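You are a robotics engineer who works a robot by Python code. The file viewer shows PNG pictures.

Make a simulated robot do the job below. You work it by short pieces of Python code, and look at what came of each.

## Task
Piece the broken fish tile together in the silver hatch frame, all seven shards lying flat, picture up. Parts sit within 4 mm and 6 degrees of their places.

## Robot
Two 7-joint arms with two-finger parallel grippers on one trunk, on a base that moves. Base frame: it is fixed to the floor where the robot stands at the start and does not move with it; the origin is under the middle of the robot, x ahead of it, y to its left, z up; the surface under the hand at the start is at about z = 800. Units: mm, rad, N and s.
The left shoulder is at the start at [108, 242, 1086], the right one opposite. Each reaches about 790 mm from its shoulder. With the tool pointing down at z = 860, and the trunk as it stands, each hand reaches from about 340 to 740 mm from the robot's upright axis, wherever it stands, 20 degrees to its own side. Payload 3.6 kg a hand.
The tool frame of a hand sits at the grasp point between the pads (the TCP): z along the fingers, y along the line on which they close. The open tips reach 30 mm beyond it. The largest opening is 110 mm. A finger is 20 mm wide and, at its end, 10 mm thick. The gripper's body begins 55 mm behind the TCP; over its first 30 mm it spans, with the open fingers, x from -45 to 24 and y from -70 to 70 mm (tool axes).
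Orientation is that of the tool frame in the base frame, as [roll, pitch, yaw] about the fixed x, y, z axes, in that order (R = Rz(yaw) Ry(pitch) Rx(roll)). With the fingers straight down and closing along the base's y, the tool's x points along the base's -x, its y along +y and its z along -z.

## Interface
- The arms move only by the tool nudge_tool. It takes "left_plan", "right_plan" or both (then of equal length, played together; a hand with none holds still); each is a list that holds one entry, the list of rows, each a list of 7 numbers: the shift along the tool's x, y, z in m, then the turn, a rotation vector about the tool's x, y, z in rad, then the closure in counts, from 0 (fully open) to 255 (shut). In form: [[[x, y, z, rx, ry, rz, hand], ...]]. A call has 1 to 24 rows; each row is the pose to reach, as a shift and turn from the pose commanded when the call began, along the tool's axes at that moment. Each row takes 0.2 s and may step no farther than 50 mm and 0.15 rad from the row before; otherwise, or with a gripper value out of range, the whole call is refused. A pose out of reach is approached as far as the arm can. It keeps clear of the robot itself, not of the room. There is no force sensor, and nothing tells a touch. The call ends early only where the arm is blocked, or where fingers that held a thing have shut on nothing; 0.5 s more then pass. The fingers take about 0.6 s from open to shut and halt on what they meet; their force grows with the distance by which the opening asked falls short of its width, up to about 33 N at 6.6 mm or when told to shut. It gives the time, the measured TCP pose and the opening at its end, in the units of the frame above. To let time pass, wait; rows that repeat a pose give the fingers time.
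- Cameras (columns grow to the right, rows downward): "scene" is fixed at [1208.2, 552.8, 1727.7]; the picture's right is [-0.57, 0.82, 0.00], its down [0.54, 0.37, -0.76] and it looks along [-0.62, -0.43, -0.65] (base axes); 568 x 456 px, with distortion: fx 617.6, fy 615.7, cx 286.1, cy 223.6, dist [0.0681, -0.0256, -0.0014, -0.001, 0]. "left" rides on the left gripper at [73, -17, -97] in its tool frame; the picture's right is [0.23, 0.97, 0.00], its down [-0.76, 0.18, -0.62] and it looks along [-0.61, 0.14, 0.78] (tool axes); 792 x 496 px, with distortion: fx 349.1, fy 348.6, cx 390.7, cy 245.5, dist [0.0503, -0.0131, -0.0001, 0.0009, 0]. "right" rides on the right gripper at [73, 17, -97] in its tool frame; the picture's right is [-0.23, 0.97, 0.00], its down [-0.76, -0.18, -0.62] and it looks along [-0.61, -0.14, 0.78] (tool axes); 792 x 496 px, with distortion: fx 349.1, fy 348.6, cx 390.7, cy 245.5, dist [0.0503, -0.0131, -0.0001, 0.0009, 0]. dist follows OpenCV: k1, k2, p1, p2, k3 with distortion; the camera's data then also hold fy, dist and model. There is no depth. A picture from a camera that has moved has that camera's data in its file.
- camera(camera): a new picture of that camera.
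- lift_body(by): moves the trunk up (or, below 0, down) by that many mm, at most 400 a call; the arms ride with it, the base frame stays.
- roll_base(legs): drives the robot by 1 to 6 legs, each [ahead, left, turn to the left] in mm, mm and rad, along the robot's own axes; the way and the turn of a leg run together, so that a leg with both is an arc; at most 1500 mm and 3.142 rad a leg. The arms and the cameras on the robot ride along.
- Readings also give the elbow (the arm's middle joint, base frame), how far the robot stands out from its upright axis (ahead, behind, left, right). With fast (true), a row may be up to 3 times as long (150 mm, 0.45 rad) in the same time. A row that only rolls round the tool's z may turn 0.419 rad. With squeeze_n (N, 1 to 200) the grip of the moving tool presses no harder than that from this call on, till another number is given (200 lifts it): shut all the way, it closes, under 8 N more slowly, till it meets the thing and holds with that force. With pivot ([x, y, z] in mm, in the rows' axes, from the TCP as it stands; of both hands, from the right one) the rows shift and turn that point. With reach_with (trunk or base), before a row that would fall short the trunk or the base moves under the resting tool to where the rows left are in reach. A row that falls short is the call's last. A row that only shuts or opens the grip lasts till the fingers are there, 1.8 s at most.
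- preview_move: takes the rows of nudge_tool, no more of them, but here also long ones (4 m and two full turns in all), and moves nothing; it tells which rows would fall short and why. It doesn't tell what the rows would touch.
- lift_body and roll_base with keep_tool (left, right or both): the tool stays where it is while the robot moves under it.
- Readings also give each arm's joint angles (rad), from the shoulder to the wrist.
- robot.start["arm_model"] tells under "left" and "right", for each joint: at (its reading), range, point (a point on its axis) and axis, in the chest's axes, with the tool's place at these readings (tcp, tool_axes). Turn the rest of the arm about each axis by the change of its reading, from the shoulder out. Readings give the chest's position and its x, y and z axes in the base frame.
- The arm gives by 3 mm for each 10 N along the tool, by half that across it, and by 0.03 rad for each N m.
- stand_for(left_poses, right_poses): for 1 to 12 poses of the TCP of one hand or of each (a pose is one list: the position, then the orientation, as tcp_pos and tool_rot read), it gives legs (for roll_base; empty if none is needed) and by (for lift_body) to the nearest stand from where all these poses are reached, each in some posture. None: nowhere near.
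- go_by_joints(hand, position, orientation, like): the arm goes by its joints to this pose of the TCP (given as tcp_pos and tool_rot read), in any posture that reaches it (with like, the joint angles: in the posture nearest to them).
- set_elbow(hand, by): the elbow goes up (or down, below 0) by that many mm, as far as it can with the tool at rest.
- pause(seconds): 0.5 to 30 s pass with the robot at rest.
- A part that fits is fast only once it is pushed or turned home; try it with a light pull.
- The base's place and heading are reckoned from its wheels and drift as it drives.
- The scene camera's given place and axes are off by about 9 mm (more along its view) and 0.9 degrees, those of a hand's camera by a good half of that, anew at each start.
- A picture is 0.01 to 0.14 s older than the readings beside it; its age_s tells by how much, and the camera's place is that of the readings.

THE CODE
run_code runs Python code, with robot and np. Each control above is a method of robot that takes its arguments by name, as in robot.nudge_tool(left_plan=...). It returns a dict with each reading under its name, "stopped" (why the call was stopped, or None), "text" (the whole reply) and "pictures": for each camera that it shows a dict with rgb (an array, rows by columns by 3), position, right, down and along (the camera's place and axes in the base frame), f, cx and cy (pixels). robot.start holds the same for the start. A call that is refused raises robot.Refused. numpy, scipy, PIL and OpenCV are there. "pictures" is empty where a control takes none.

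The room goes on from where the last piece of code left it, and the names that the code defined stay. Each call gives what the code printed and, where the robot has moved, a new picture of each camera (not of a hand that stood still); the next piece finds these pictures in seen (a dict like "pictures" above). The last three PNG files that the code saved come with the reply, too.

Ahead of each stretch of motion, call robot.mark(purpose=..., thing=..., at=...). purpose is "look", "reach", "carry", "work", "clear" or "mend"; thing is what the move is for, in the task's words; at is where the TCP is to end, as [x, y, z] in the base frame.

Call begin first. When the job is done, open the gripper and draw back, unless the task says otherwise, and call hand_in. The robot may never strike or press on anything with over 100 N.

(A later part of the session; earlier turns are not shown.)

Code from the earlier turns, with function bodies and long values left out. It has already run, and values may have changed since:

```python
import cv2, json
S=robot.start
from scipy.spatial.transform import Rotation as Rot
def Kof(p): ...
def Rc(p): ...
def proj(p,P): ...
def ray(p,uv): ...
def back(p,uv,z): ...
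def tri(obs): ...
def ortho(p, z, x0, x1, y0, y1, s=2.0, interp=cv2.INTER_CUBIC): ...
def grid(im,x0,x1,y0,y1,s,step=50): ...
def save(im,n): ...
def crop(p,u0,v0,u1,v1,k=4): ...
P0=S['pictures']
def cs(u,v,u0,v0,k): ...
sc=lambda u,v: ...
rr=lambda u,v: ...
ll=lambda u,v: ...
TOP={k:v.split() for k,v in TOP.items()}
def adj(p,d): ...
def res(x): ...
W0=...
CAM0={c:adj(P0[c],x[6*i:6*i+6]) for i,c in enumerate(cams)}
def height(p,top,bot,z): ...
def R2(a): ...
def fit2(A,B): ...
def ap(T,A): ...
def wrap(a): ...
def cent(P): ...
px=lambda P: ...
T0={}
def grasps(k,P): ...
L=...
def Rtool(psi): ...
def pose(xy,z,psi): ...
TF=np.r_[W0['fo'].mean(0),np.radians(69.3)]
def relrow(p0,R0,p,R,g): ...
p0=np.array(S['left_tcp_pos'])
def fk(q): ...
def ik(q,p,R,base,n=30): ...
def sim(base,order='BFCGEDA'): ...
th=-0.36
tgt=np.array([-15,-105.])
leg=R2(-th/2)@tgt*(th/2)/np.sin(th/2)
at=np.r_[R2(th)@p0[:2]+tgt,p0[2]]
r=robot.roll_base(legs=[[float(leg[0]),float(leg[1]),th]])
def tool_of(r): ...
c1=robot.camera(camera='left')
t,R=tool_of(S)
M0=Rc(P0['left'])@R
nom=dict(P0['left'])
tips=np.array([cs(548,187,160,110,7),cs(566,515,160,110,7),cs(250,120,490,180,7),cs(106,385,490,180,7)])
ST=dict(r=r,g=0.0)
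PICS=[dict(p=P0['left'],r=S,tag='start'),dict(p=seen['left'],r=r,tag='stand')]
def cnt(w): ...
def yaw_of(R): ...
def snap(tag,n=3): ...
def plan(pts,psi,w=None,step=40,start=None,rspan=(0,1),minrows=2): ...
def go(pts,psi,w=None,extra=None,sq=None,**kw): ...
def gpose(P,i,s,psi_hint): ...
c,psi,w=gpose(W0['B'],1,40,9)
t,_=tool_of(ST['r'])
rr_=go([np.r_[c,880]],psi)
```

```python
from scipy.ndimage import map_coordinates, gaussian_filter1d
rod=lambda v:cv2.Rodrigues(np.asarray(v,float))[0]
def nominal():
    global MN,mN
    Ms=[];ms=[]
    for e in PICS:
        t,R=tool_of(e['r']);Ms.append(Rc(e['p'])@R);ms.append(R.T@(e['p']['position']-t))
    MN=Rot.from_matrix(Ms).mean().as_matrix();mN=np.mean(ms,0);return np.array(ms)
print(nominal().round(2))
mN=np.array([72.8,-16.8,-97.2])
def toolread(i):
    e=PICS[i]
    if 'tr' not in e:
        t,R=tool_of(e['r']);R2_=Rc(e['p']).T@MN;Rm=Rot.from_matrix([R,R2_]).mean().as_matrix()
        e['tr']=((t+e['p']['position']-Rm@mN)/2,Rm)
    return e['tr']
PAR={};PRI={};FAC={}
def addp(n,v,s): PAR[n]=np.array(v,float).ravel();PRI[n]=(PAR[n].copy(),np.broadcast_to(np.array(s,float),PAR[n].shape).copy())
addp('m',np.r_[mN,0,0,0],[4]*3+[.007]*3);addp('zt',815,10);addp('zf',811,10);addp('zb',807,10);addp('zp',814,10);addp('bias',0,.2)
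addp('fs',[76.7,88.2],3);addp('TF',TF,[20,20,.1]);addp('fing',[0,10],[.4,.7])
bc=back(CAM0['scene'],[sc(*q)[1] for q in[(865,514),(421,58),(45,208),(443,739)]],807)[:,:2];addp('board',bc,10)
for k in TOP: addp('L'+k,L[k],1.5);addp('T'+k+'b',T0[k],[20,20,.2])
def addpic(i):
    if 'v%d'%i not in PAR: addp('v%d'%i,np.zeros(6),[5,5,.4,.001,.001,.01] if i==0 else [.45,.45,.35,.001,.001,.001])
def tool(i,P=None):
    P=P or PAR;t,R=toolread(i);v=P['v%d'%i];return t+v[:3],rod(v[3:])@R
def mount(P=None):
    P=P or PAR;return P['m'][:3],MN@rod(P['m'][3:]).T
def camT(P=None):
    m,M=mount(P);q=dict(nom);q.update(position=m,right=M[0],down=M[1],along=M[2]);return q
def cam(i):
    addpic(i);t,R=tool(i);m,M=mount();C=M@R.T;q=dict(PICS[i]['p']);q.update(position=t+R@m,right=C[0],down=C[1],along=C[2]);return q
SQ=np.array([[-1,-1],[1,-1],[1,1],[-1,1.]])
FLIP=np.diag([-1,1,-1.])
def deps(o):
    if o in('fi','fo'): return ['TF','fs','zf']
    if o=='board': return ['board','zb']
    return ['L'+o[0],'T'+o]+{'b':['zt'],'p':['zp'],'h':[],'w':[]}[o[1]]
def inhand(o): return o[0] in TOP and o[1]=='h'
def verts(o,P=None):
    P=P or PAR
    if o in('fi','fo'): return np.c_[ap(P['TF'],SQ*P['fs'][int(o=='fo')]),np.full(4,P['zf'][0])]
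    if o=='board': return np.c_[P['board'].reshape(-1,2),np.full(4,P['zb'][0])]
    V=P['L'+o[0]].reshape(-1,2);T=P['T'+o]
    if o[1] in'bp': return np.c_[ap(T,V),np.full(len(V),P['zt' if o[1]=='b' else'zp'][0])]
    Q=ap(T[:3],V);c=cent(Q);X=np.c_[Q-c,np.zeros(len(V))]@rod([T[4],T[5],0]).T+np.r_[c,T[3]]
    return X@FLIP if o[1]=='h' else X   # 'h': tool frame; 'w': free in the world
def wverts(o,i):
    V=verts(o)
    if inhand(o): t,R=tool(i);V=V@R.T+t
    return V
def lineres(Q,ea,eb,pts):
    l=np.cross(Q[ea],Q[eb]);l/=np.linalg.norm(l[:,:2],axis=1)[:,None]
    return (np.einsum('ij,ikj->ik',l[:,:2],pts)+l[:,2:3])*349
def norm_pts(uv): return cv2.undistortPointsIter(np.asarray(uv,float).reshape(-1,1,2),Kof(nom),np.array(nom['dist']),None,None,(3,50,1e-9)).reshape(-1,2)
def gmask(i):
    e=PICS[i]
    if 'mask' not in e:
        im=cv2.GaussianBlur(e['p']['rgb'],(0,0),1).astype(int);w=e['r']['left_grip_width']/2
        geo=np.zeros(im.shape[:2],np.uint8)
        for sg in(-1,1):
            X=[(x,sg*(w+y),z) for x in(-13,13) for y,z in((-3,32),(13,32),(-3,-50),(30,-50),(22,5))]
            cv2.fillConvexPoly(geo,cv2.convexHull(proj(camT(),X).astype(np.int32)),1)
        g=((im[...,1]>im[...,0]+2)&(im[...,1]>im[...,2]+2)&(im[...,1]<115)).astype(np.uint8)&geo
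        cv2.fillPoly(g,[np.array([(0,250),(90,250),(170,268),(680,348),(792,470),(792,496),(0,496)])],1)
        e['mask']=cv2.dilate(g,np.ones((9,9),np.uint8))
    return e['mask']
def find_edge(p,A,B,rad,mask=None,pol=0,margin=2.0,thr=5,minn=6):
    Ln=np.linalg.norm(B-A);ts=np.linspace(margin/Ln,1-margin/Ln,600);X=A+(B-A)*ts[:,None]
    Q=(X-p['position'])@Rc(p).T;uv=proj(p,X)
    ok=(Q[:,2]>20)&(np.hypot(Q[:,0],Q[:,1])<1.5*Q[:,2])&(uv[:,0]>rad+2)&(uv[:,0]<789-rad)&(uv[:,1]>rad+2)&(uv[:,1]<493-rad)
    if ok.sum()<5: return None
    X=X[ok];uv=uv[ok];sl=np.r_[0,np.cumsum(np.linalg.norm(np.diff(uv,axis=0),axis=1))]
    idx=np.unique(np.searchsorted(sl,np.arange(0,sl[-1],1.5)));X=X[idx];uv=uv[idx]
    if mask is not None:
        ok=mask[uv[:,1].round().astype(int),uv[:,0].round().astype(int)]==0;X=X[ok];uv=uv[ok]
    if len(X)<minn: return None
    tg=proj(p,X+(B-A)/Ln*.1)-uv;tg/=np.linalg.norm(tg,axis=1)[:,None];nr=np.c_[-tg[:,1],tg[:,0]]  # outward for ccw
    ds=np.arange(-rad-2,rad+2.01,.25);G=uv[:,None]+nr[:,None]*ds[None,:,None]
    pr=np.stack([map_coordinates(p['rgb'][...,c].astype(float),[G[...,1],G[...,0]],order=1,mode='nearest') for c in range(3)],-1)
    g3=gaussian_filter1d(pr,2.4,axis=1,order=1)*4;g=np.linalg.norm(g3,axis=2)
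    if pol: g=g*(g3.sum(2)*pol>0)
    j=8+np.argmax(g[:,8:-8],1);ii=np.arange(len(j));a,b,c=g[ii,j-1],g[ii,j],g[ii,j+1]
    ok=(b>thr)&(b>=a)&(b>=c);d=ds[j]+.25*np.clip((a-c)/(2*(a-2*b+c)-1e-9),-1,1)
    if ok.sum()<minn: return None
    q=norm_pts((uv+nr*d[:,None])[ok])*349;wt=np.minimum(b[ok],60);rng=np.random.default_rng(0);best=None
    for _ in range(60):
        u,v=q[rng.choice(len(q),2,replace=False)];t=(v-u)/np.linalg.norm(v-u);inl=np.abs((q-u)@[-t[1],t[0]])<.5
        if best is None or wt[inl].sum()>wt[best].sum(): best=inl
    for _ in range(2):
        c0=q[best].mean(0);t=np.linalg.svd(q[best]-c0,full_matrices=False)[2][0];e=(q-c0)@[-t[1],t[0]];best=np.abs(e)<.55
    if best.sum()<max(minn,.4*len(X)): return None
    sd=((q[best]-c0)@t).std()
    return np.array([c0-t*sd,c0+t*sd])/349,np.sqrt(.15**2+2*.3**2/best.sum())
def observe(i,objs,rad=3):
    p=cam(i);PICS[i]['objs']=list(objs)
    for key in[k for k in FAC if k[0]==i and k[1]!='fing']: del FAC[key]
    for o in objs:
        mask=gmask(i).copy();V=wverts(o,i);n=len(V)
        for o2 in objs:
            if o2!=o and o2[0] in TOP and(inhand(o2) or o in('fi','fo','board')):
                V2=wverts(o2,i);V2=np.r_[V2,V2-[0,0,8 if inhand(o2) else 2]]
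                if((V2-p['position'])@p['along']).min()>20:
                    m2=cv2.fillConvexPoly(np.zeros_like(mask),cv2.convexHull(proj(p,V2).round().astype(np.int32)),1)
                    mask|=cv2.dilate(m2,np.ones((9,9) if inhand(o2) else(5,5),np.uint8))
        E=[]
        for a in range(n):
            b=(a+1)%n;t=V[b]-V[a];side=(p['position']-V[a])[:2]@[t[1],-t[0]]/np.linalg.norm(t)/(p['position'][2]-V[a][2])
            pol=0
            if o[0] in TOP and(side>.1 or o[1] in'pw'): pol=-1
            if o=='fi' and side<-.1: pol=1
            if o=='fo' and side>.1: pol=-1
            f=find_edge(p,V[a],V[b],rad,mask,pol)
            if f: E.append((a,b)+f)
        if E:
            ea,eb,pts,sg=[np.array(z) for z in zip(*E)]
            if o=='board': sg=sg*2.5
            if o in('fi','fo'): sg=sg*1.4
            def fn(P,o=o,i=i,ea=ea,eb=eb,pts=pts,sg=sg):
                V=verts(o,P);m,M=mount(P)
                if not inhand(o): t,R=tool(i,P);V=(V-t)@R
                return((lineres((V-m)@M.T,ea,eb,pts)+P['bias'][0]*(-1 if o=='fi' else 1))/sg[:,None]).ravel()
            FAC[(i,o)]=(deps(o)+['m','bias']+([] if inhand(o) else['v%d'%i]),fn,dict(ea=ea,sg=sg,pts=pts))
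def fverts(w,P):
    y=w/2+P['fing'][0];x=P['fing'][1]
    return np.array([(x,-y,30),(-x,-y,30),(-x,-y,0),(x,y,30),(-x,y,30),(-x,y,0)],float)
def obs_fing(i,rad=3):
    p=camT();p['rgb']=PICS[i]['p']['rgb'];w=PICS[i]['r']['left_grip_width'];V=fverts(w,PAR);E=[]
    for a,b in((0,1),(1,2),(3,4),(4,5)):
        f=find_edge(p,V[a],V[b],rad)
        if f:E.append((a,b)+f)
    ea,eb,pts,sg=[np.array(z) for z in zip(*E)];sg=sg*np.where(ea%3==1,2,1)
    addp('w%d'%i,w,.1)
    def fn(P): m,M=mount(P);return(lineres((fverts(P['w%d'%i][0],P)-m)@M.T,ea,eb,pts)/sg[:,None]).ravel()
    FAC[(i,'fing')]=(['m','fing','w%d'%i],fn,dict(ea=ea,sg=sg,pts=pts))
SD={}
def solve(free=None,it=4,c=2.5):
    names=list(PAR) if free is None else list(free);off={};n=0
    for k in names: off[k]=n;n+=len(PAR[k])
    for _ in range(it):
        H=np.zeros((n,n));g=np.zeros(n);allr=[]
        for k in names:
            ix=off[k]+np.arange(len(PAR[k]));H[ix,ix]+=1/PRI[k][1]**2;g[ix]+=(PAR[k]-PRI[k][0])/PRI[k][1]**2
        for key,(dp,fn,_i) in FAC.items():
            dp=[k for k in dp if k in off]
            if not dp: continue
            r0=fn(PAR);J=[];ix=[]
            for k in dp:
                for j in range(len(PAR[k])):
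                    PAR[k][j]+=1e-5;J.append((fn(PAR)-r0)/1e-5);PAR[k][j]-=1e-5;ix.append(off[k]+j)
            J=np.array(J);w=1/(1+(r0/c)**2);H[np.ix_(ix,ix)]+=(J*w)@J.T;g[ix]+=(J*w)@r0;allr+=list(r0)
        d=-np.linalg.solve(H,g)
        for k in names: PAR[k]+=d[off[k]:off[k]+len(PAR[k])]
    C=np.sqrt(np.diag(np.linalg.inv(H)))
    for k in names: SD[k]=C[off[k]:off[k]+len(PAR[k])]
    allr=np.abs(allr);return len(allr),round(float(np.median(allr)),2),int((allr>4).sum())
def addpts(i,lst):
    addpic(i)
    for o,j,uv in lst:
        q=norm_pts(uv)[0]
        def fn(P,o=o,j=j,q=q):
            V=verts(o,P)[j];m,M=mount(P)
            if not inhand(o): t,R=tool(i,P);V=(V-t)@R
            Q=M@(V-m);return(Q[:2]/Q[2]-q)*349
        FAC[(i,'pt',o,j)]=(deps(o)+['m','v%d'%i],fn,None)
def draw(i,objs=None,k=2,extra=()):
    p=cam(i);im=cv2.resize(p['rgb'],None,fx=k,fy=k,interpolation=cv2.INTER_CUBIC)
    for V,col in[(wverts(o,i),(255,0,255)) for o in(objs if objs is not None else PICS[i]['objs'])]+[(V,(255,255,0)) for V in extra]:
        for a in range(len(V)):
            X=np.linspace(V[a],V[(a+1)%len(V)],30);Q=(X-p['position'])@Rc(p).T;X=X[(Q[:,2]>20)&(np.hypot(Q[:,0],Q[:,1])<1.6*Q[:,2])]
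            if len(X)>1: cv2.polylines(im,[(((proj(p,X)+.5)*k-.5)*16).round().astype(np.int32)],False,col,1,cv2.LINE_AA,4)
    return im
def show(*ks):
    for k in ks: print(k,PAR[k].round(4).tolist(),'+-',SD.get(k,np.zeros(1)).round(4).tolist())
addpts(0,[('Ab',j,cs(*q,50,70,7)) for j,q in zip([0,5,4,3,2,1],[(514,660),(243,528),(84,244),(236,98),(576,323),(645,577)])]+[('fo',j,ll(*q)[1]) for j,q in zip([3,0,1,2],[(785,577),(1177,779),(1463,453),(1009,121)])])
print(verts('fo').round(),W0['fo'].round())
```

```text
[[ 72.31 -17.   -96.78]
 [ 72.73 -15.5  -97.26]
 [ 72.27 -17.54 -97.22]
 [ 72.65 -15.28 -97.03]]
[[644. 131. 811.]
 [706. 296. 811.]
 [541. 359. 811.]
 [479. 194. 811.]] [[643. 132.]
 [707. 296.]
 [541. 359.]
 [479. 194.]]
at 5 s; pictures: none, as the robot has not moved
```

```python
mN=np.array([72.7,-16.5,-97.2])
addpts(0,[('fo',j,ll(*q)[1]) for j,q in enumerate([(785,577),(1177,779),(1463,453),(1009,121)])]+[('Db',1,ll(459,148)[1]),('Db',2,ll(691,230)[1]),('Db',3,ll(750,116)[1]),('board',0,ll(873,68)[1])])
addpts(1,[('Cb',0,(236,59)),('Cb',1,(133,62)),('Cb',4,(243,86)),('Bb',0,(317,159)),('Bb',1,(374,141)),('Bb',2,(356,88)),('Bb',4,(292,120)),('Eb',0,(395,45)),('Db',1,(506,43)),('Ab',3,(435,108)),('fo',0,(583,162)),('fo',1,(732,194)),('board',2,(104,128)),('board',3,(515,211))])
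addpts(2,[('Bb',0,(306,169)),('Bb',1,(391,170)),('Bb',2,(391,96)),('Bb',3,(315,79)),('Bb',4,(289,109)),('Eb',0,(462,58)),('Eb',1,(596,30)),('Db',1,(593,101)),('Db',0,(739,3)),('Ab',3,(477,151)),('fo',0,(611,253)),('fo',1,(731,320)),('Cb',4,(229,39)),('Cb',3,(147,74))])
addpts(3,[('Bb',0,(290,97)),('Bb',1,(430,135)),('Eb',0,(573,121)),('Eb',1,(749,130)),('Db',1,(701,210))])
print(solve(it=8,c=10));show('m','zt','zf','zb')
ONB=[k+'b' for k in TOP];STAT=['fi','fo','board']
PAR['m'][:3]=[68,-13,-91.5];print(proj(camT(),fverts(109.9,PAR)),tips)
```

```text
(94, 0.32, 4)
m [67.393, -13.1589, -95.5673, 0.0043, -0.0005, 0.0018] +- [2.1, 2.1418, 3.3974, 0.0029, 0.0046, 0.0059]
zt [819.3294] +- [3.4978]
zf [813.8005] +- [3.7971]
zb [809.7688] +- [6.8062]
[[239.20375863 134.72595736]
 [241.50394274 184.09137894]
 [209.80104229 229.44270962]
 [526.16640304 196.48070539]
 [504.50797832 235.72247446]
 [525.31789624 285.14419893]] [[237.85714286 136.28571429]
 [240.42857143 183.14285714]
 [525.28571429 196.71428571]
 [504.71428571 234.57142857]]
at 5 s; pictures: none, as the robot has not moved
```

```python
for i in range(4): obs_fing(i,4)
print(solve(it=5,c=10));show('m','zt')
for rad in(3,2,1.5):
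    for i in range(4): observe(i,ONB+STAT,rad);obs_fing(i,2.5)
    print(solve(it=5))
show('m','zt','zf','zb','bias','fing','fs','TF','v0','v1','v2','v3')
for key,(dp,fn,inf) in FAC.items(): print(key,inf['ea'],(fn(PAR).reshape(-1,2)*inf['sg'][:,None]).round(1).tolist())
save(draw(1),'a.png');save(draw(2),'b.png');save(draw(3),'c.png')
```

```text
(126, 0.28, 4)
m [68.0292, -13.2495, -93.2104, 0.0001, 0.0009, 0.0039] +- [0.7958, 0.3205, 0.5123, 0.0016, 0.0029, 0.0015]
zt [816.6175] +- [1.1378]
(222, 0.17, 0)
(228, 0.2, 0)
(228, 0.21, 0)
m [68.0131, -13.8574, -93.5598, -0.0029, 0.0052, 0.0014] +- [0.6664, 0.161, 0.4801, 0.0007, 0.0011, 0.0011]
zt [816.4736] +- [0.7595]
zf [814.4018] +- [0.7749]
zb [806.8085] +- [0.8002]
bias [-0.197] +- [0.076]
fing [0.8922, 9.8865] +- [0.1908, 0.6129]
fs [76.9496, 87.8176] +- [0.2106, 0.2137]
TF [592.7465, 239.9874, 1.2064] +- [0.7898, 0.8037, 0.0016]
v0 [-0.3614, -2.1642, 0.0795, 0.0007, 0.0001, -0.0024] +- [0.5834, 0.8241, 0.3294, 0.0008, 0.0009, 0.0009]
v1 [0.3985, 0.0982, -0.0023, -0.0008, -0.0002, 0.0] +- [0.3112, 0.3369, 0.267, 0.0007, 0.0008, 0.0006]
v2 [-0.113, -0.2484, 0.4049, 0.0004, -0.0001, -0.0002] +- [0.2777, 0.2683, 0.2052, 0.0006, 0.0008, 0.0006]
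v3 [-0.2622, 0.2129, -0.4692, -0.0005, 0.0005, 0.0003] +- [0.2897, 0.3271, 0.2928, 0.0007, 0.0008, 0.0006]
(0, 'fing') [0 1 3 4] [[0.0, -0.1], [-0.0, -0.0], [0.0, 0.0], [0.0, -0.0]]
(1, 'fing') [0 1 3 4] [[-0.0, -0.0], [-0.0, -0.0], [0.1, -0.0], [0.0, -0.0]]
(2, 'fing') [0 1 3 4] [[-0.1, 0.1], [-0.1, 0.0], [-0.0, -0.0], [0.0, -0.1]]
(3, 'fing') [0 1 3 4] [[-0.0, 0.1], [0.0, -0.0], [-0.0, -0.0], [0.0, -0.1]]
(0, 'Bb') [0 1] [[0.2, -0.1], [-0.0, 0.0]]
(0, 'Db') [0 1 2 3] [[0.0, 0.0], [-0.1, -0.0], [-0.0, 0.2], [0.0, 0.0]]
(0, 'Ab') [0 1 2 3 4 5] [[-0.0, -0.1], [0.0, -0.0], [0.0, -0.0], [-0.0, -0.0], [0.1, 0.0], [0.0, 0.0]]
(0, 'fi') [0 1 2 3] [[-0.0, 0.0], [-0.0, -0.2], [0.1, 0.2], [-0.1, 0.1]]
(0, 'fo') [0 1 2 3] [[-0.0, -0.0], [-0.0, 0.1], [-0.1, -0.1], [0.1, -0.0]]
(0, 'board') [0 2 3] [[-0.2, -0.1], [-0.1, -0.0], [0.1, 0.2]]
(1, 'Cb') [0 1 2 3 4] [[-0.0, -0.0], [-0.0, -0.0], [-0.1, 0.0], [-0.0, -0.0], [-0.1, 0.0]]
(1, 'Bb') [0 1 2 3 4] [[0.1, -0.0], [-0.1, -0.1], [-0.0, -0.0], [-0.0, 0.0], [-0.0, -0.0]]
(1, 'Eb') [0 3] [[-0.0, -0.0], [-0.0, -0.0]]
(1, 'Db') [0 1 2] [[0.0, 0.0], [0.0, -0.0], [0.0, -0.1]]
(1, 'Ab') [0 1 2 3 4 5] [[0.1, 0.1], [0.0, -0.0], [0.0, 0.0], [-0.0, 0.0], [-0.0, 0.0], [-0.2, 0.0]]
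(1, 'fi') [0 1 3] [[0.1, 0.2], [-0.1, -0.1], [-0.1, -0.1]]
(1, 'fo') [0 1 3] [[-0.2, -0.2], [0.2, 0.2], [0.0, 0.1]]
(1, 'board') [1 2 3] [[0.0, 0.0], [-0.1, -0.1], [-0.1, -0.2]]
(2, 'Cb') [1 2 3 4] [[0.0, -0.0], [0.0, 0.1], [-0.0, 0.0], [0.1, -0.0]]
(2, 'Bb') [0 1 2 3 4] [[-0.1, -0.0], [0.0, 0.1], [0.0, 0.0], [-0.0, -0.0], [0.0, 0.0]]
(2, 'Eb') [0 1 3] [[0.0, 0.0], [-0.1, 0.0], [0.0, -0.0]]
(2, 'Db') [0 1 2 3] [[-0.0, -0.0], [0.0, 0.0], [0.1, -0.3], [-0.0, -0.0]]
(2, 'Ab') [2 3 4 5] [[-0.0, -0.0], [0.1, 0.0], [-0.0, -0.1], [-0.1, -0.1]]
(2, 'fi') [0 1 3] [[0.2, 0.3], [-0.1, -0.1], [-0.0, -0.1]]
(2, 'fo') [0 1 3] [[-0.2, -0.2], [0.1, 0.1], [-0.1, 0.1]]
(2, 'board') [0 2 3] [[0.2, -0.0], [-0.1, -0.0], [-0.1, -0.2]]
(3, 'Cb') [2 3] [[0.0, -0.1], [0.0, -0.0]]
(3, 'Eb') [0 1 3] [[-0.0, -0.0], [0.0, -0.0], [-0.0, 0.0]]
(3, 'Db') [0 1 2] [[0.0, -0.0], [-0.0, -0.0], [-0.0, 0.1]]
(3, 'Ab') [4 5] [[0.0, -0.0], [0.1, 0.1]]
(3, 'fi') [1 3] [[-0.2, -0.2], [-0.0, -0.1]]
(3, 'fo') [1 3] [[0.2, 0.3], [0.2, 0.2]]
(3, 'board') [2 3] [[0.1, 0.2], [0.2, 0.1]]
at 5 s; pictures: a.png, b.png, c.png
```

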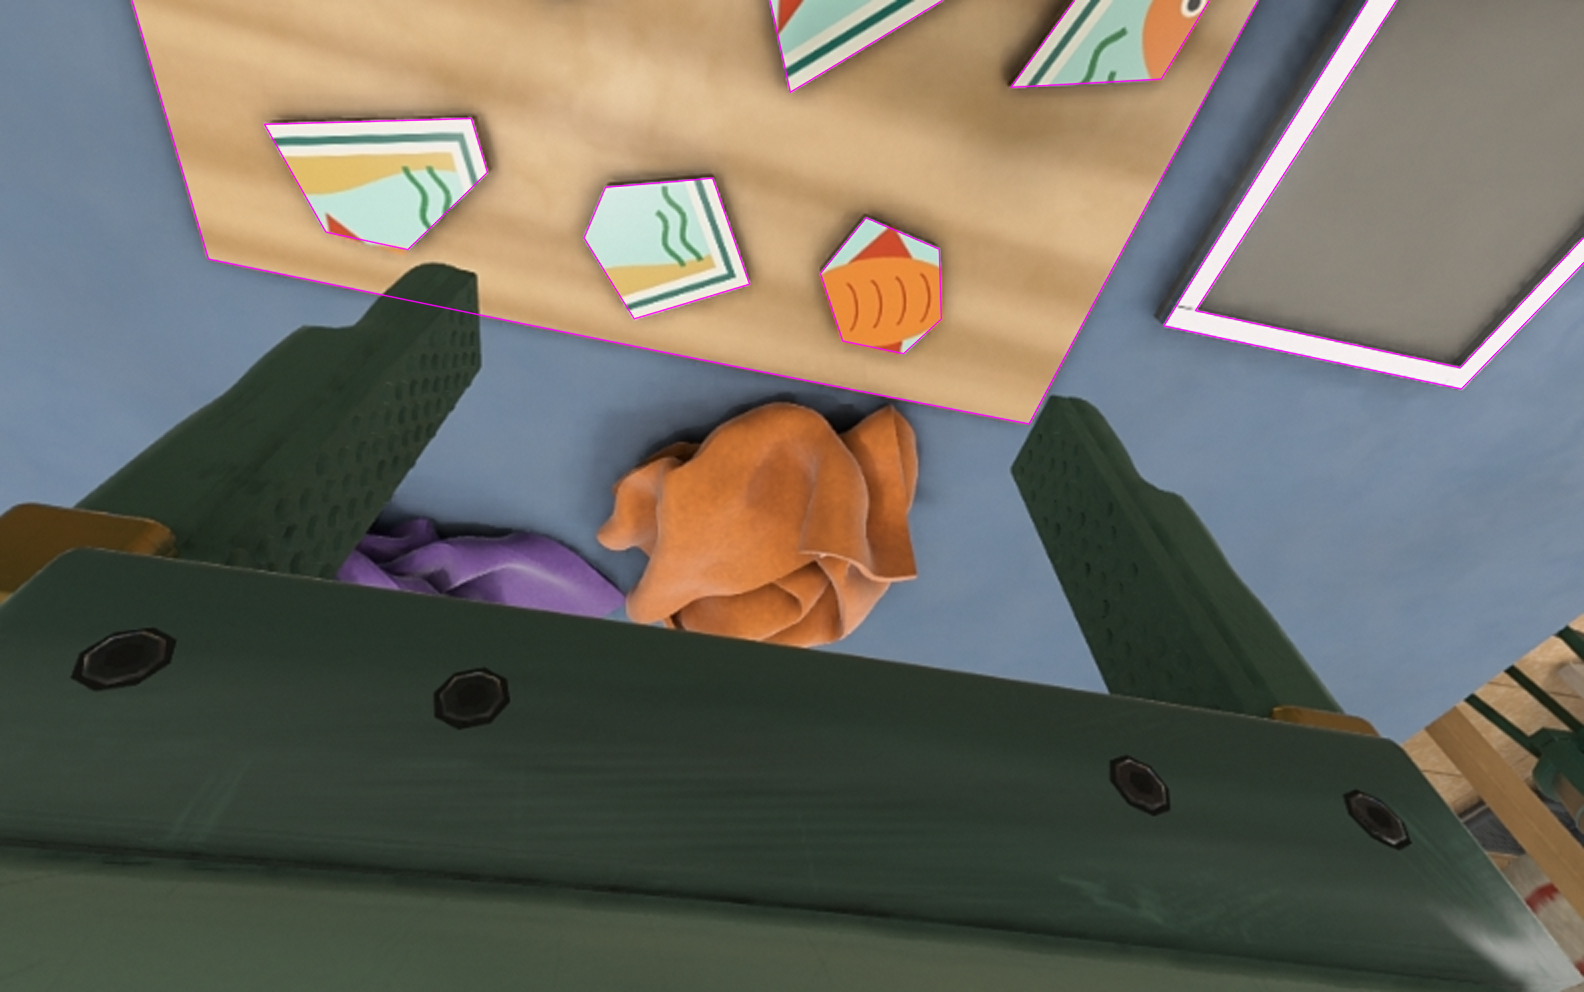

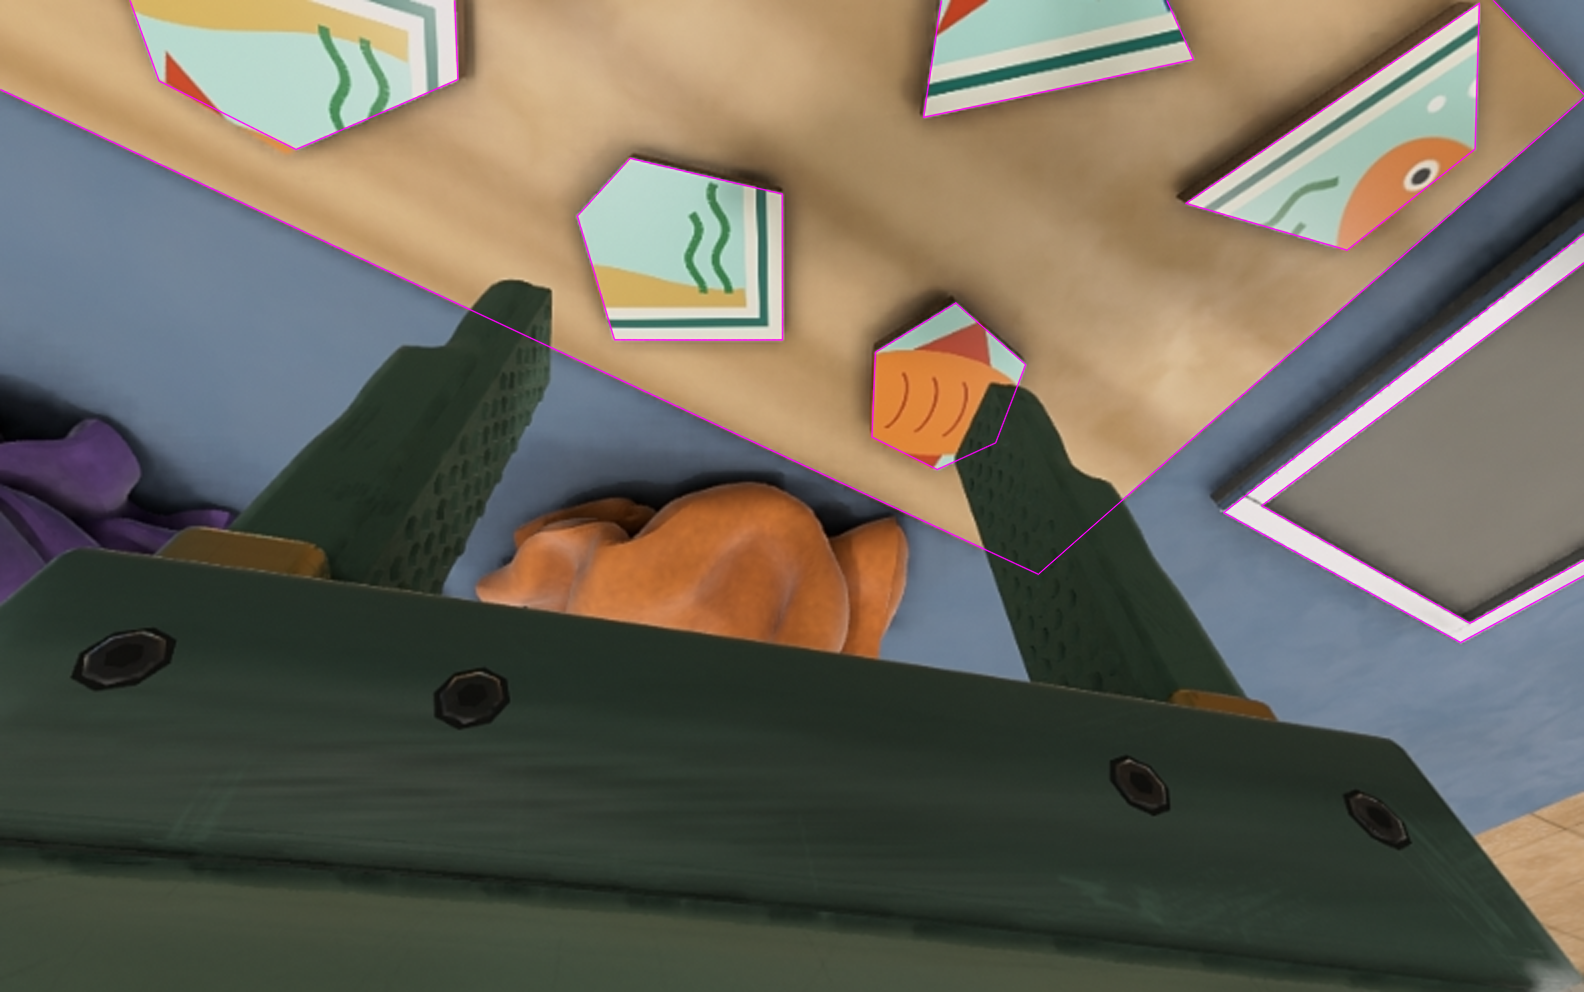

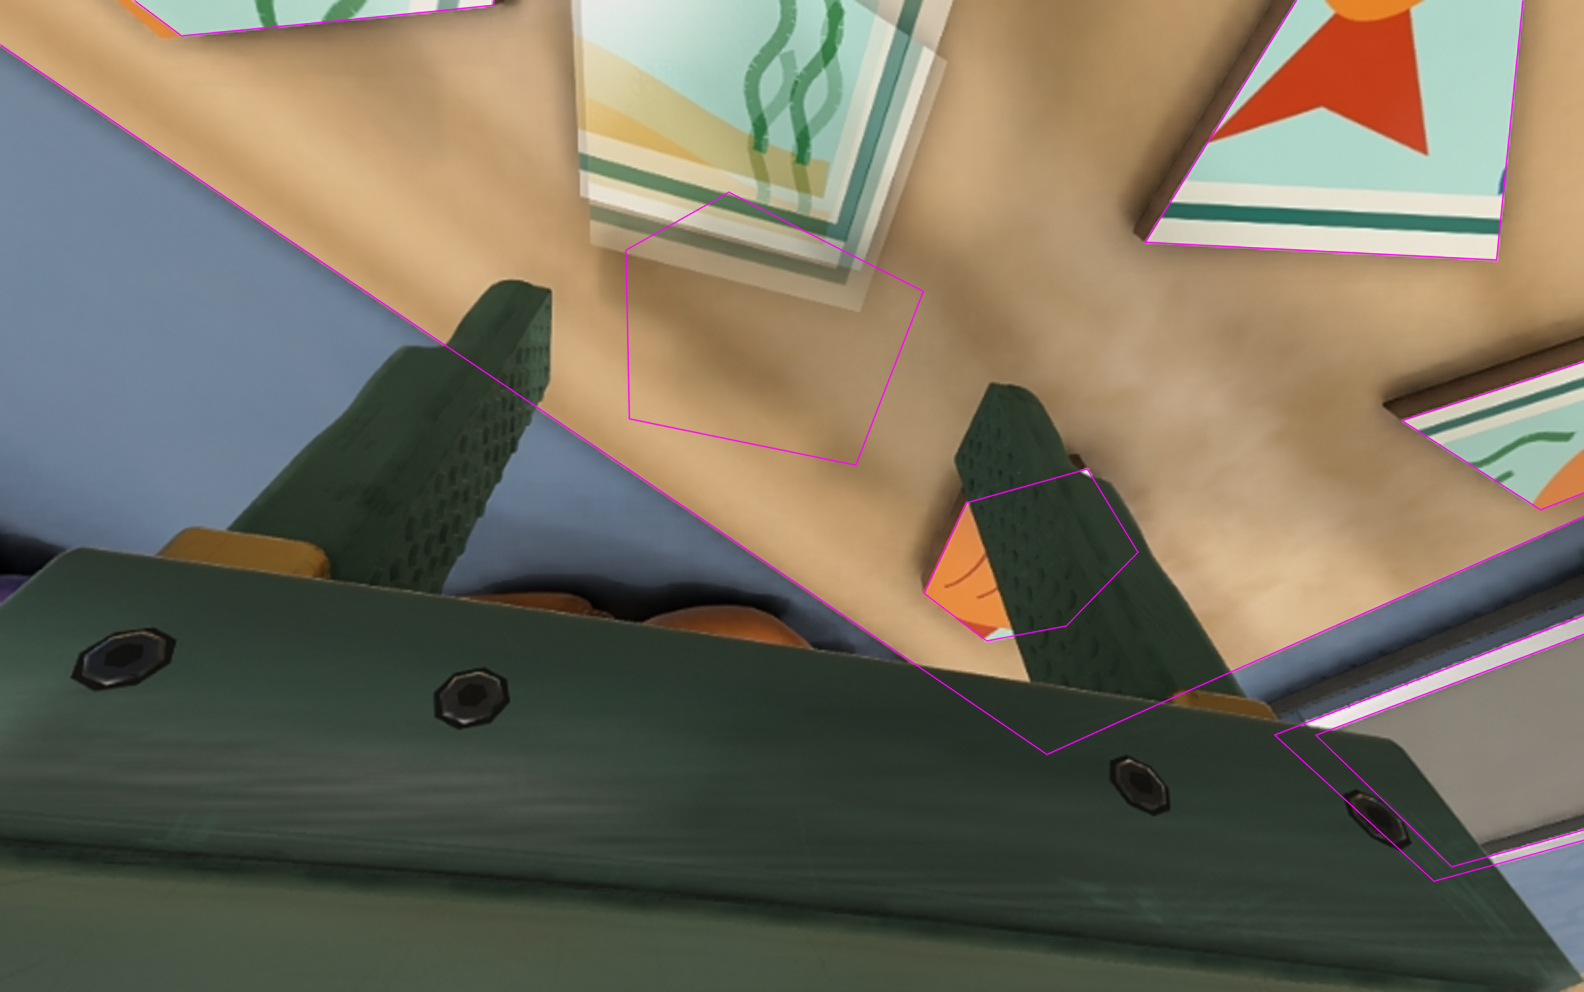

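```python
a=robot.camera(camera='left')['pictures']['left'];b=robot.camera(camera='left')['pictures']['left']
print([(np.abs(cv2.GaussianBlur(a['rgb'].astype(float)-q['rgb'],(0,0),1)).max(2)>30).sum() for q in(b,seen['left'])],a['position'],PICS[3]['p']['position'])
PICS.pop();snap('B hover')
s_=robot.camera(camera='scene')['pictures']['scene']
save(crop(s_,140,190,320,320,6),'a.png')
q=back(cam(3),[(290,97),(430,135)],PAR['zt'][0])[:,:2]
addp('TBb2',fit2(PAR['LB'].reshape(-1,2)[:2],q),[20,20,.2])
ONB2=[o if o!='Bb' else 'Bb2' for o in ONB]
for rad in(3,2):
    observe(3,ONB2+STAT,rad);print(solve())
show('TBb','TBb2','zt','zb');print(FAC[(3,'Bb2')][2]['ea'],FAC[(3,'Bb2')][1](PAR).round(1))
save(draw(3),'b.png')
for o in ONB2: print(o,verts(o)[:,:2].round(1).tolist())
print(height(cam(3),cs(1402,421,0,0,2),cs(1384,404,0,0,2),PAR['zt'][0]),height(cam(3),cs(1145,242,0,0,2),cs(1134,229,0,0,2),PAR['zt'][0]))
save(np.hstack([crop(PICS[3]['p'],680,160,792,260,7),crop(PICS[2]['p'],680,240,792,340,7)]),'c.png')
```

```text
[np.int64(0), np.int64(1)] [ 487.3 -149.8  978. ] [ 487.3 -149.8  978. ]
(234, 0.21, 0)
(234, 0.21, 0)
TBb [525.5569, -169.364, 1.7243] +- [1.2412, 0.9684, 0.0168]
TBb2 [474.6968, -192.4722, 1.71] +- [1.2386, 0.9868, 0.0168]
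zt [816.4421] +- [0.7578]
zb [806.7702] +- [0.7984]
[0 1 4] [ 0.2 -0.2 -0.2  0.3  0.1 -0. ]
Cb [[501.1, -188.8], [492.5, -276.6], [537.9, -275.8], [550.5, -242.2], [522.4, -190.7]]
Bb2 [[548.6, -168.9], [539.4, -106.6], [488.3, -114.1], [484.8, -163.5], [505.2, -180.7]]
Eb [[509.6, -51.5], [483.9, 21.8], [446.1, -24.9], [460.4, -57.5]]
Gb [[383.6, -193.4], [366.4, -207.2], [421.5, -276.9], [446.5, -254.2], [440.0, -214.4]]
Fb [[435.6, -85.9], [392.5, -136.1], [431.3, -167.6], [465.3, -139.7], [462.9, -105.8]]
Db [[460.6, 92.4], [521.4, 40.6], [528.0, 101.8], [493.9, 119.6]]
Ab [[638.5, -7.3], [621.4, 12.6], [585.0, 11.3], [565.2, -22.9], [588.6, -46.8], [626.5, -38.9]]
(np.float64(7.4), np.float64(1.2702033564266162)) (np.float64(7.300000000000001), np.float64(1.4147944719989773))
at 5 s; pictures: a.png, b.png, c.png
```

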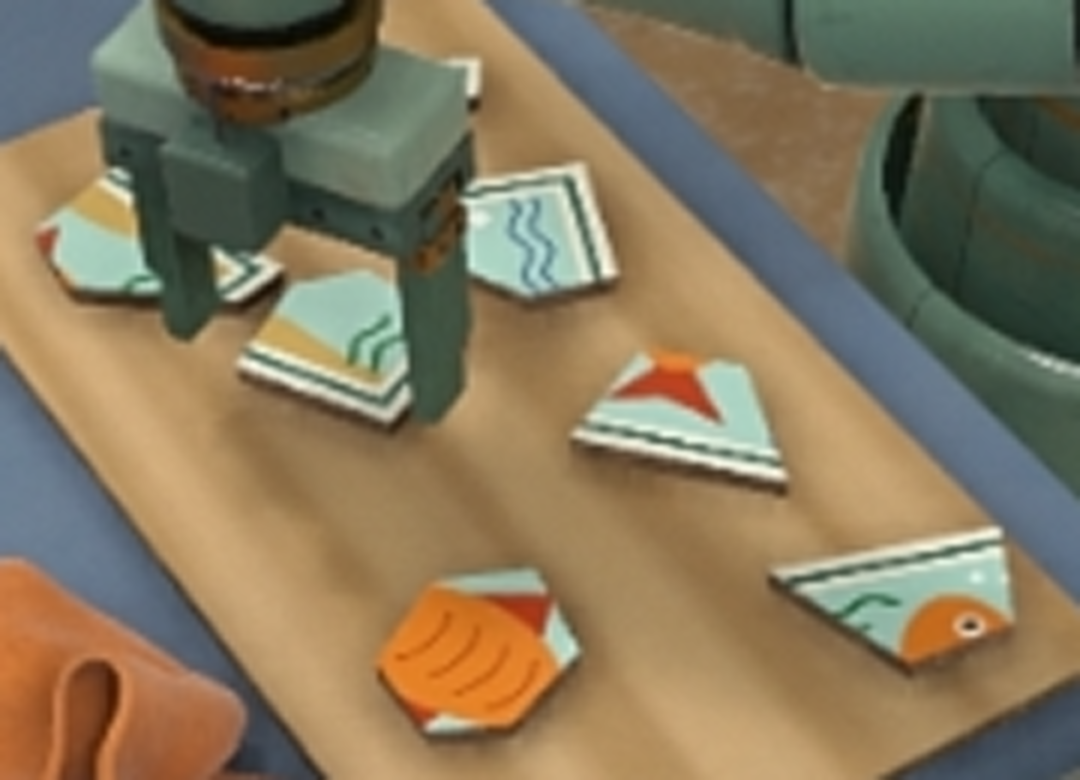

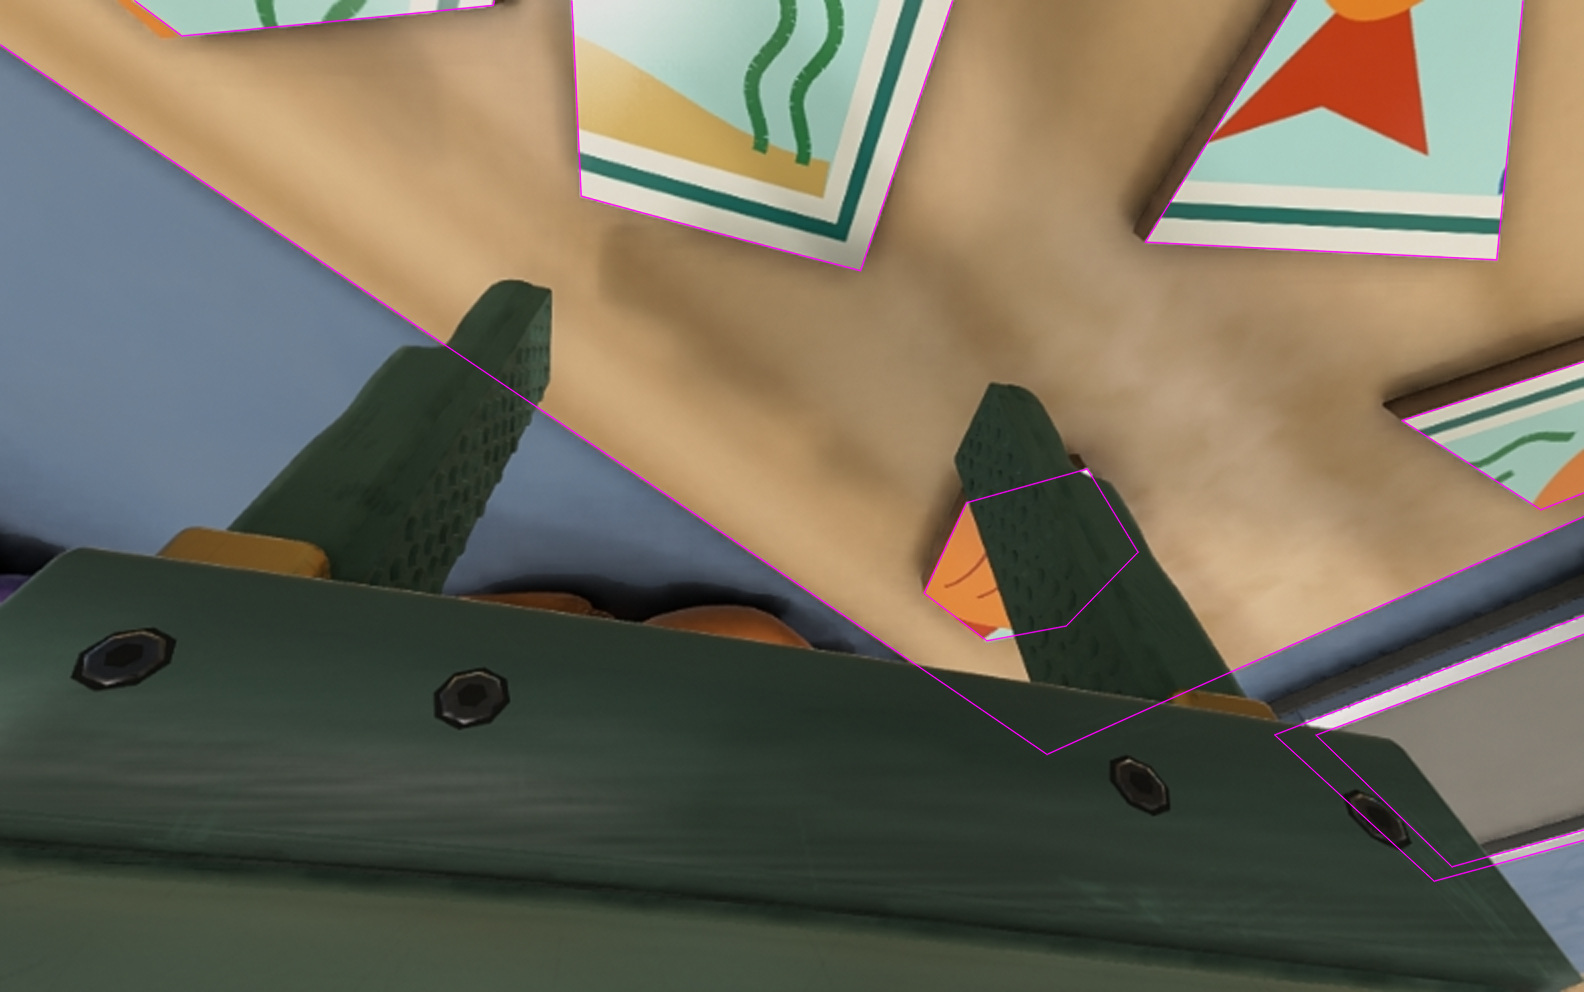

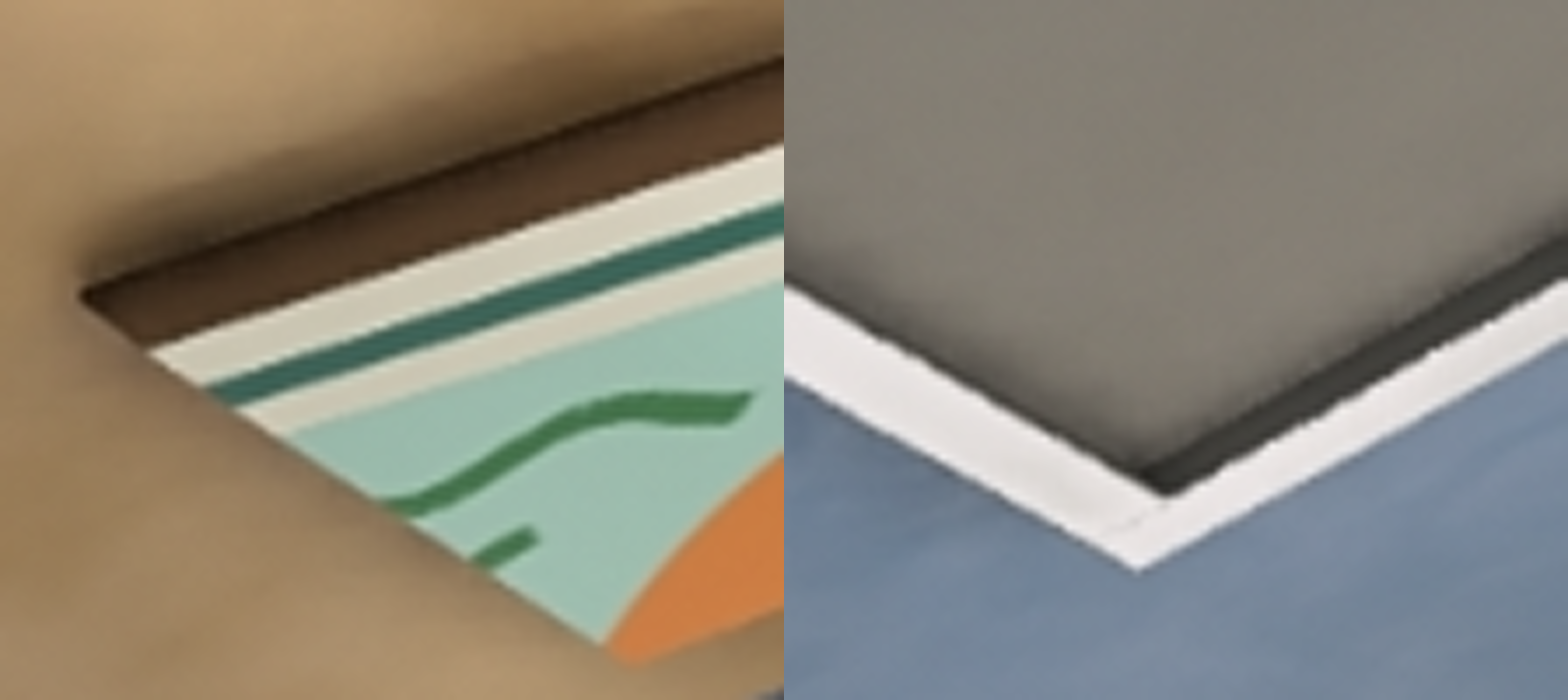

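```python
def wallprof(i,o,a,hs=np.arange(-2,16,.5)):
    p=cam(i);V=wverts(o,i);X=np.linspace(V[a],V[(a+1)%len(V)],60)[5:-5]
    uv=proj(p,X[:,None]-np.array([0,0,1.])*hs[None,:,None]);ok=((uv>2)&(uv<[789,493])).all((1,2));uv=uv[ok]
    ok=(gmask(i)[uv[...,1].astype(int),uv[...,0].astype(int)]==0).all(1);uv=uv[ok]
    g=map_coordinates(p['rgb'].astype(float).mean(2),[uv[...,1],uv[...,0]],order=1).mean(0)
    print(i,o,a,len(uv),' '.join('%g:%d'%z for z in zip(hs,g)))
wallprof(3,'Db',0);wallprof(2,'Db',0);wallprof(3,'Eb',3);wallprof(2,'fi',1);wallprof(3,'fi',1);wallprof(2,'fo',3);wallprof(3,'fo',3)
grasps('B',PAR['LB'].reshape(-1,2))
for k in TOP:
    V=PAR['L'+k].reshape(-1,2);print(k,np.linalg.norm(np.roll(V,-1,0)-V,axis=1).round(1))
```

```text
3 Db 0 21 -2:197 -1.5:198 -1:201 -0.5:195 0:146 0.5:83 1:60 1.5:58 2:59 2.5:59 3:58 3.5:57 4:55 4.5:52 5:49 5.5:46 6:43 6.5:40 7:36 7.5:29 8:31 8.5:43 9:55 9.5:59 10:60 10.5:63 11:66 11.5:70 12:74 12.5:78 13:81 13.5:85 14:87 14.5:90 15:94 15.5:100
2 Db 0 50 -2:211 -1.5:211 -1:205 -0.5:185 0:151 0.5:112 1:80 1.5:63 2:57 2.5:57 3:57 3.5:56 4:55 4.5:54 5:53 5.5:51 6:49 6.5:48 7:48 7.5:49 8:53 8.5:58 9:61 9.5:63 10:64 10.5:66 11:68 11.5:70 12:72 12.5:75 13:78 13.5:80 14:82 14.5:85 15:87 15.5:89
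3 Eb 3 46 -2:171 -1.5:173 -1:176 -0.5:170 0:138 0.5:95 1:74 1.5:71 2:72 2.5:71 3:70 3.5:68 4:66 4.5:64 5:63 5.5:61 6:59 6.5:57 7:55 7.5:56 8:60 8.5:63 9:65 9.5:68 10:72 10.5:75 11:78 11.5:81 12:83 12.5:85 13:87 13.5:89 14:91 14.5:92 15:94 15.5:96
2 fi 1 13 -2:226 -1.5:227 -1:226 -0.5:213 0:178 0.5:126 1:83 1.5:65 2:62 2.5:63 3:63 3.5:61 4:59 4.5:58 5:61 5.5:71 6:82 6.5:90 7:93 7.5:96 8:100 8.5:104 9:108 9.5:111 10:113 10.5:115 11:117 11.5:118 12:119 12.5:120 13:121 13.5:121 14:122 14.5:122 15:123 15.5:124
3 fi 1 8 -2:185 -1.5:186 -1:193 -0.5:196 0:181 0.5:119 1:69 1.5:65 2:64 2.5:63 3:61 3.5:60 4:57 4.5:54 5:57 5.5:71 6:91 6.5:101 7:103 7.5:106 8:110 8.5:114 9:117 9.5:120 10:122 10.5:123 11:123 11.5:124 12:124 12.5:124 13:125 13.5:125 14:125 14.5:126 15:126 15.5:126
2 fo 3 42 -2:226 -1.5:226 -1:222 -0.5:206 0:169 0.5:125 1:93 1.5:81 2:81 2.5:81 3:81 3.5:79 4:77 4.5:73 5:69 5.5:65 6:62 6.5:58 7:54 7.5:50 8:48 8.5:47 9:47 9.5:46 10:45 10.5:44 11:43 11.5:43 12:42 12.5:42 13:42 13.5:44 14:45 14.5:47 15:49 15.5:52
3 fo 3 19 -2:202 -1.5:203 -1:205 -0.5:202 0:173 0.5:114 1:78 1.5:77 2:79 2.5:78 3:78 3.5:78 4:77 4.5:75 5:69 5.5:61 6:58 6.5:55 7:49 7.5:46 8:46 8.5:46 9:45 9.5:44 10:43 10.5:43 11:43 11.5:42 12:37 12.5:33 13:36 13.5:40 14:43 14.5:47 15:52 15.5:58
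   B edge b BR len 63 vs hr1 w 62.3 s 14.6 com_s 29.9 adj(+s,-s) [12. 41.] dir 90
   B edge BR r1 len 52 vs hb w 68.4 s 44.6 com_s 28.5 adj(+s,-s) [49.  7.] dir -180
   B edge r1 hr1 len 49 vs b w 64.0 s 50.4 com_s 27.3 adj(+s,-s) [71. 12.] dir -102
   B edge hr1 hb len 27 vs BR w 78.7 s 4.9 com_s 10.9 adj(+s,-s) [41. 49.] dir -48
   B edge hb b len 45 vs r1 w 68.7 s 1.2 com_s 20.2 adj(+s,-s) [ 7. 71.] dir 7
C [88.3 45.5 35.9 58.7 21.4]
B [63.  51.6 49.5 26.7 44.9]
E [77.7 60.  35.6 49.5]
G [22.  88.8 33.8 40.3 60.2]
F [66.2 50.  43.9 34.  33.7]
D [79.8 61.6 38.4 43. ]
A [26.2 36.4 39.5 33.5 38.7 33.8]
at 5 s; pictures: none, as the robot has not moved
```

```python
addp('lay',[75.6,.8],[1,.5])
pairs=[];outer=[]
for k in TOP:
    n=len(TOP[k])
    for a in range(n):
        e=(TOP[k][a],TOP[k][(a+1)%n]);o=[k2 for k2 in TOP if k2!=k and e[0] in TOP[k2] and e[1] in TOP[k2]]
        if o:
            if k<o[0]: pairs.append((k,a,o[0],TOP[o[0]].index(e[1])))
        else:
            t=L[k][(a+1)%n]-L[k][a];outer.append((k,a,np.round(np.array([t[1],-t[0]])/np.linalg.norm(t))))
def gaps(V,hs):
    g={}
    for k,a,k2,b in pairs:
        if k in V and k2 in V:
            A=V[k];B=V[k2];t=A[(a+1)%len(A)]-A[a];nn=np.array([t[1],-t[0]])/np.linalg.norm(t);g[k+k2]=(B[[b,(b+1)%len(B)]]-A[a])@nn
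    for k,a,nn in outer:
        if k in V: g[k+'|%d'%a]=hs-V[k][[a,(a+1)%len(V[k])]]@nn
    return g
LV=lambda k,P=None:(P or PAR)['L'+k].reshape(-1,2)
def layfn(P):
    g=gaps({k:LV(k,P) for k in TOP},P['lay'][0]);return np.concatenate([v-(0 if '|' in k else P['lay'][1]) for k,v in g.items()])/.15
FAC[(-1,'lay')]=(['lay']+['L'+k for k in TOP],layfn,None)
def dropC():
    for key,(dp,fn,inf) in FAC.items():
        if key[1][0]=='C' and inf is not None and key[1][1]=='b': inf['sg'][inf['ea']==2]=5
dropC();print(solve(it=3,c=30),solve());show('lay','fs')
print({k:v.round(2).tolist() for k,v in gaps({k:LV(k) for k in TOP},PAR['lay'][0]).items()})
def snap(tag,n=3):
    ps=[robot.camera(camera='left')['pictures']['left'] for _ in range(n)]
    for _ in range(8):
        if(np.abs(cv2.GaussianBlur(ps[-1]['rgb'].astype(float)-ps[-n]['rgb'],(0,0),1)).max(2)>30).sum()<25: break
        print('picture still changing');ps.append(robot.camera(camera='left')['pictures']['left'])
    p=dict(ps[-1]);p['rgb']=np.mean([q['rgb'] for q in ps[-n:]],0).round().astype(np.uint8)
    PICS.append(dict(p=p,r=ST['r'],tag=tag));return len(PICS)-1
CUR={k:k+'b' for k in TOP};CUR['B']='Bb2'
def process(i,rads=(4,2.5,1.8),fing=False,full=True):
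    objs=list(CUR.values())+STAT;addpic(i)
    for j,rad in enumerate(rads):
        observe(i,objs,rad);dropC()
        if j<len(rads)-1: solve(['v%d'%i]+['T'+o for o in CUR.values()],it=4,c=6)
    if fing: obs_fing(i,2.5)
    st=solve(it=3) if full else None
    t,R=tool(i);print('pic',i,st,'tool',t.round(2),round(yaw_of(R),2),'v',PAR['v%d'%i].round(4))
    print('  ',{key[1]:(inf['ea'].tolist(),round(float(np.abs(fn(PAR)).max()),1)) for key,(dp,fn,inf) in FAC.items() if key[0]==i and inf})
c,psi,w=gpose(verts('Bb2')[:,:2],3,8.5,-40);print(c,psi,w)
robot.mark(purpose='reach',thing='corner shard with sand and weed',at=[*map(float,c),842.])
go([np.r_[c,858]],psi,w=90,start=tool(3));i=snap('B hover2');process(i,fing=True);save(draw(i),'a.png');show('m','zt','zf','fing')
```

```text
(278, 0.17, 0) (278, 0.16, 0)
lay [76.0398, 0.5134] +- [0.2046, 0.2484]
fs [76.9589, 87.8126] +- [0.1984, 0.202]
{'CD': [0.5, 0.52], 'BE': [0.51, 0.51], 'BC': [0.56, 0.5], 'EG': [0.51, 0.51], 'FG': [0.51, 0.51], 'DF': [0.51, 0.51], 'AB': [0.51, 0.49], 'AE': [0.51, 0.52], 'AG': [0.51, 0.51], 'AF': [0.51, 0.51], 'AD': [0.51, 0.5], 'AC': [0.51, 0.54], 'C|0': [0.01, 0.01], 'C|4': [-0.01, 0.05], 'B|0': [-0.01, -0.02], 'B|1': [0.02, 0.0], 'E|0': [-0.0, -0.01], 'G|0': [-0.01, -0.01], 'G|1': [0.0, 0.0], 'F|0': [0.01, -0.0], 'F|1': [-0.01, -0.0], 'D|0': [0.0, -0.02]}
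[ 516.65346002 -138.88027923] -40.13704780341319 78.65343216712203
7 rows None t 7.2 tcp [ 517.8 -138.2  858.3] err [1.1 0.7 0.3] rot [-0.0036 -0.003   0.0001] w 90.0 [1.726, 0.679, -1.569, 1.843, 2.073, -1.861, 1.426] [68.3, -139.7, 1090.9]
pic 4 (328, 0.16, 0) tool [ 517.7  -138.34  858.61] -40.03 v [ 0.2409 -0.2882 -0.1828 -0.0003  0.      0.0014]
   {'Cb': ([3, 4], 0.3), 'Bb2': ([0, 1, 2, 3, 4], 0.5), 'Eb': ([0, 3], 0.5), 'Gb': ([2, 3, 4], 0.2), 'Fb': ([2, 3], 0.1), 'Ab': ([0, 2, 3, 4, 5], 0.4), 'board': ([1, 2], 0.2), 'fing': ([0, 1, 3, 4], 2.1)}
m [67.6936, -13.7977, -93.4132, -0.0027, 0.0054, 0.0016] +- [0.5285, 0.1434, 0.4602, 0.0006, 0.0009, 0.001]
zt [816.651] +- [0.625]
zf [814.5449] +- [0.6406]
fing [0.8156, 10.0813] +- [0.1807, 0.5137]
at 7 s; pictures: scene, left, a.png
```

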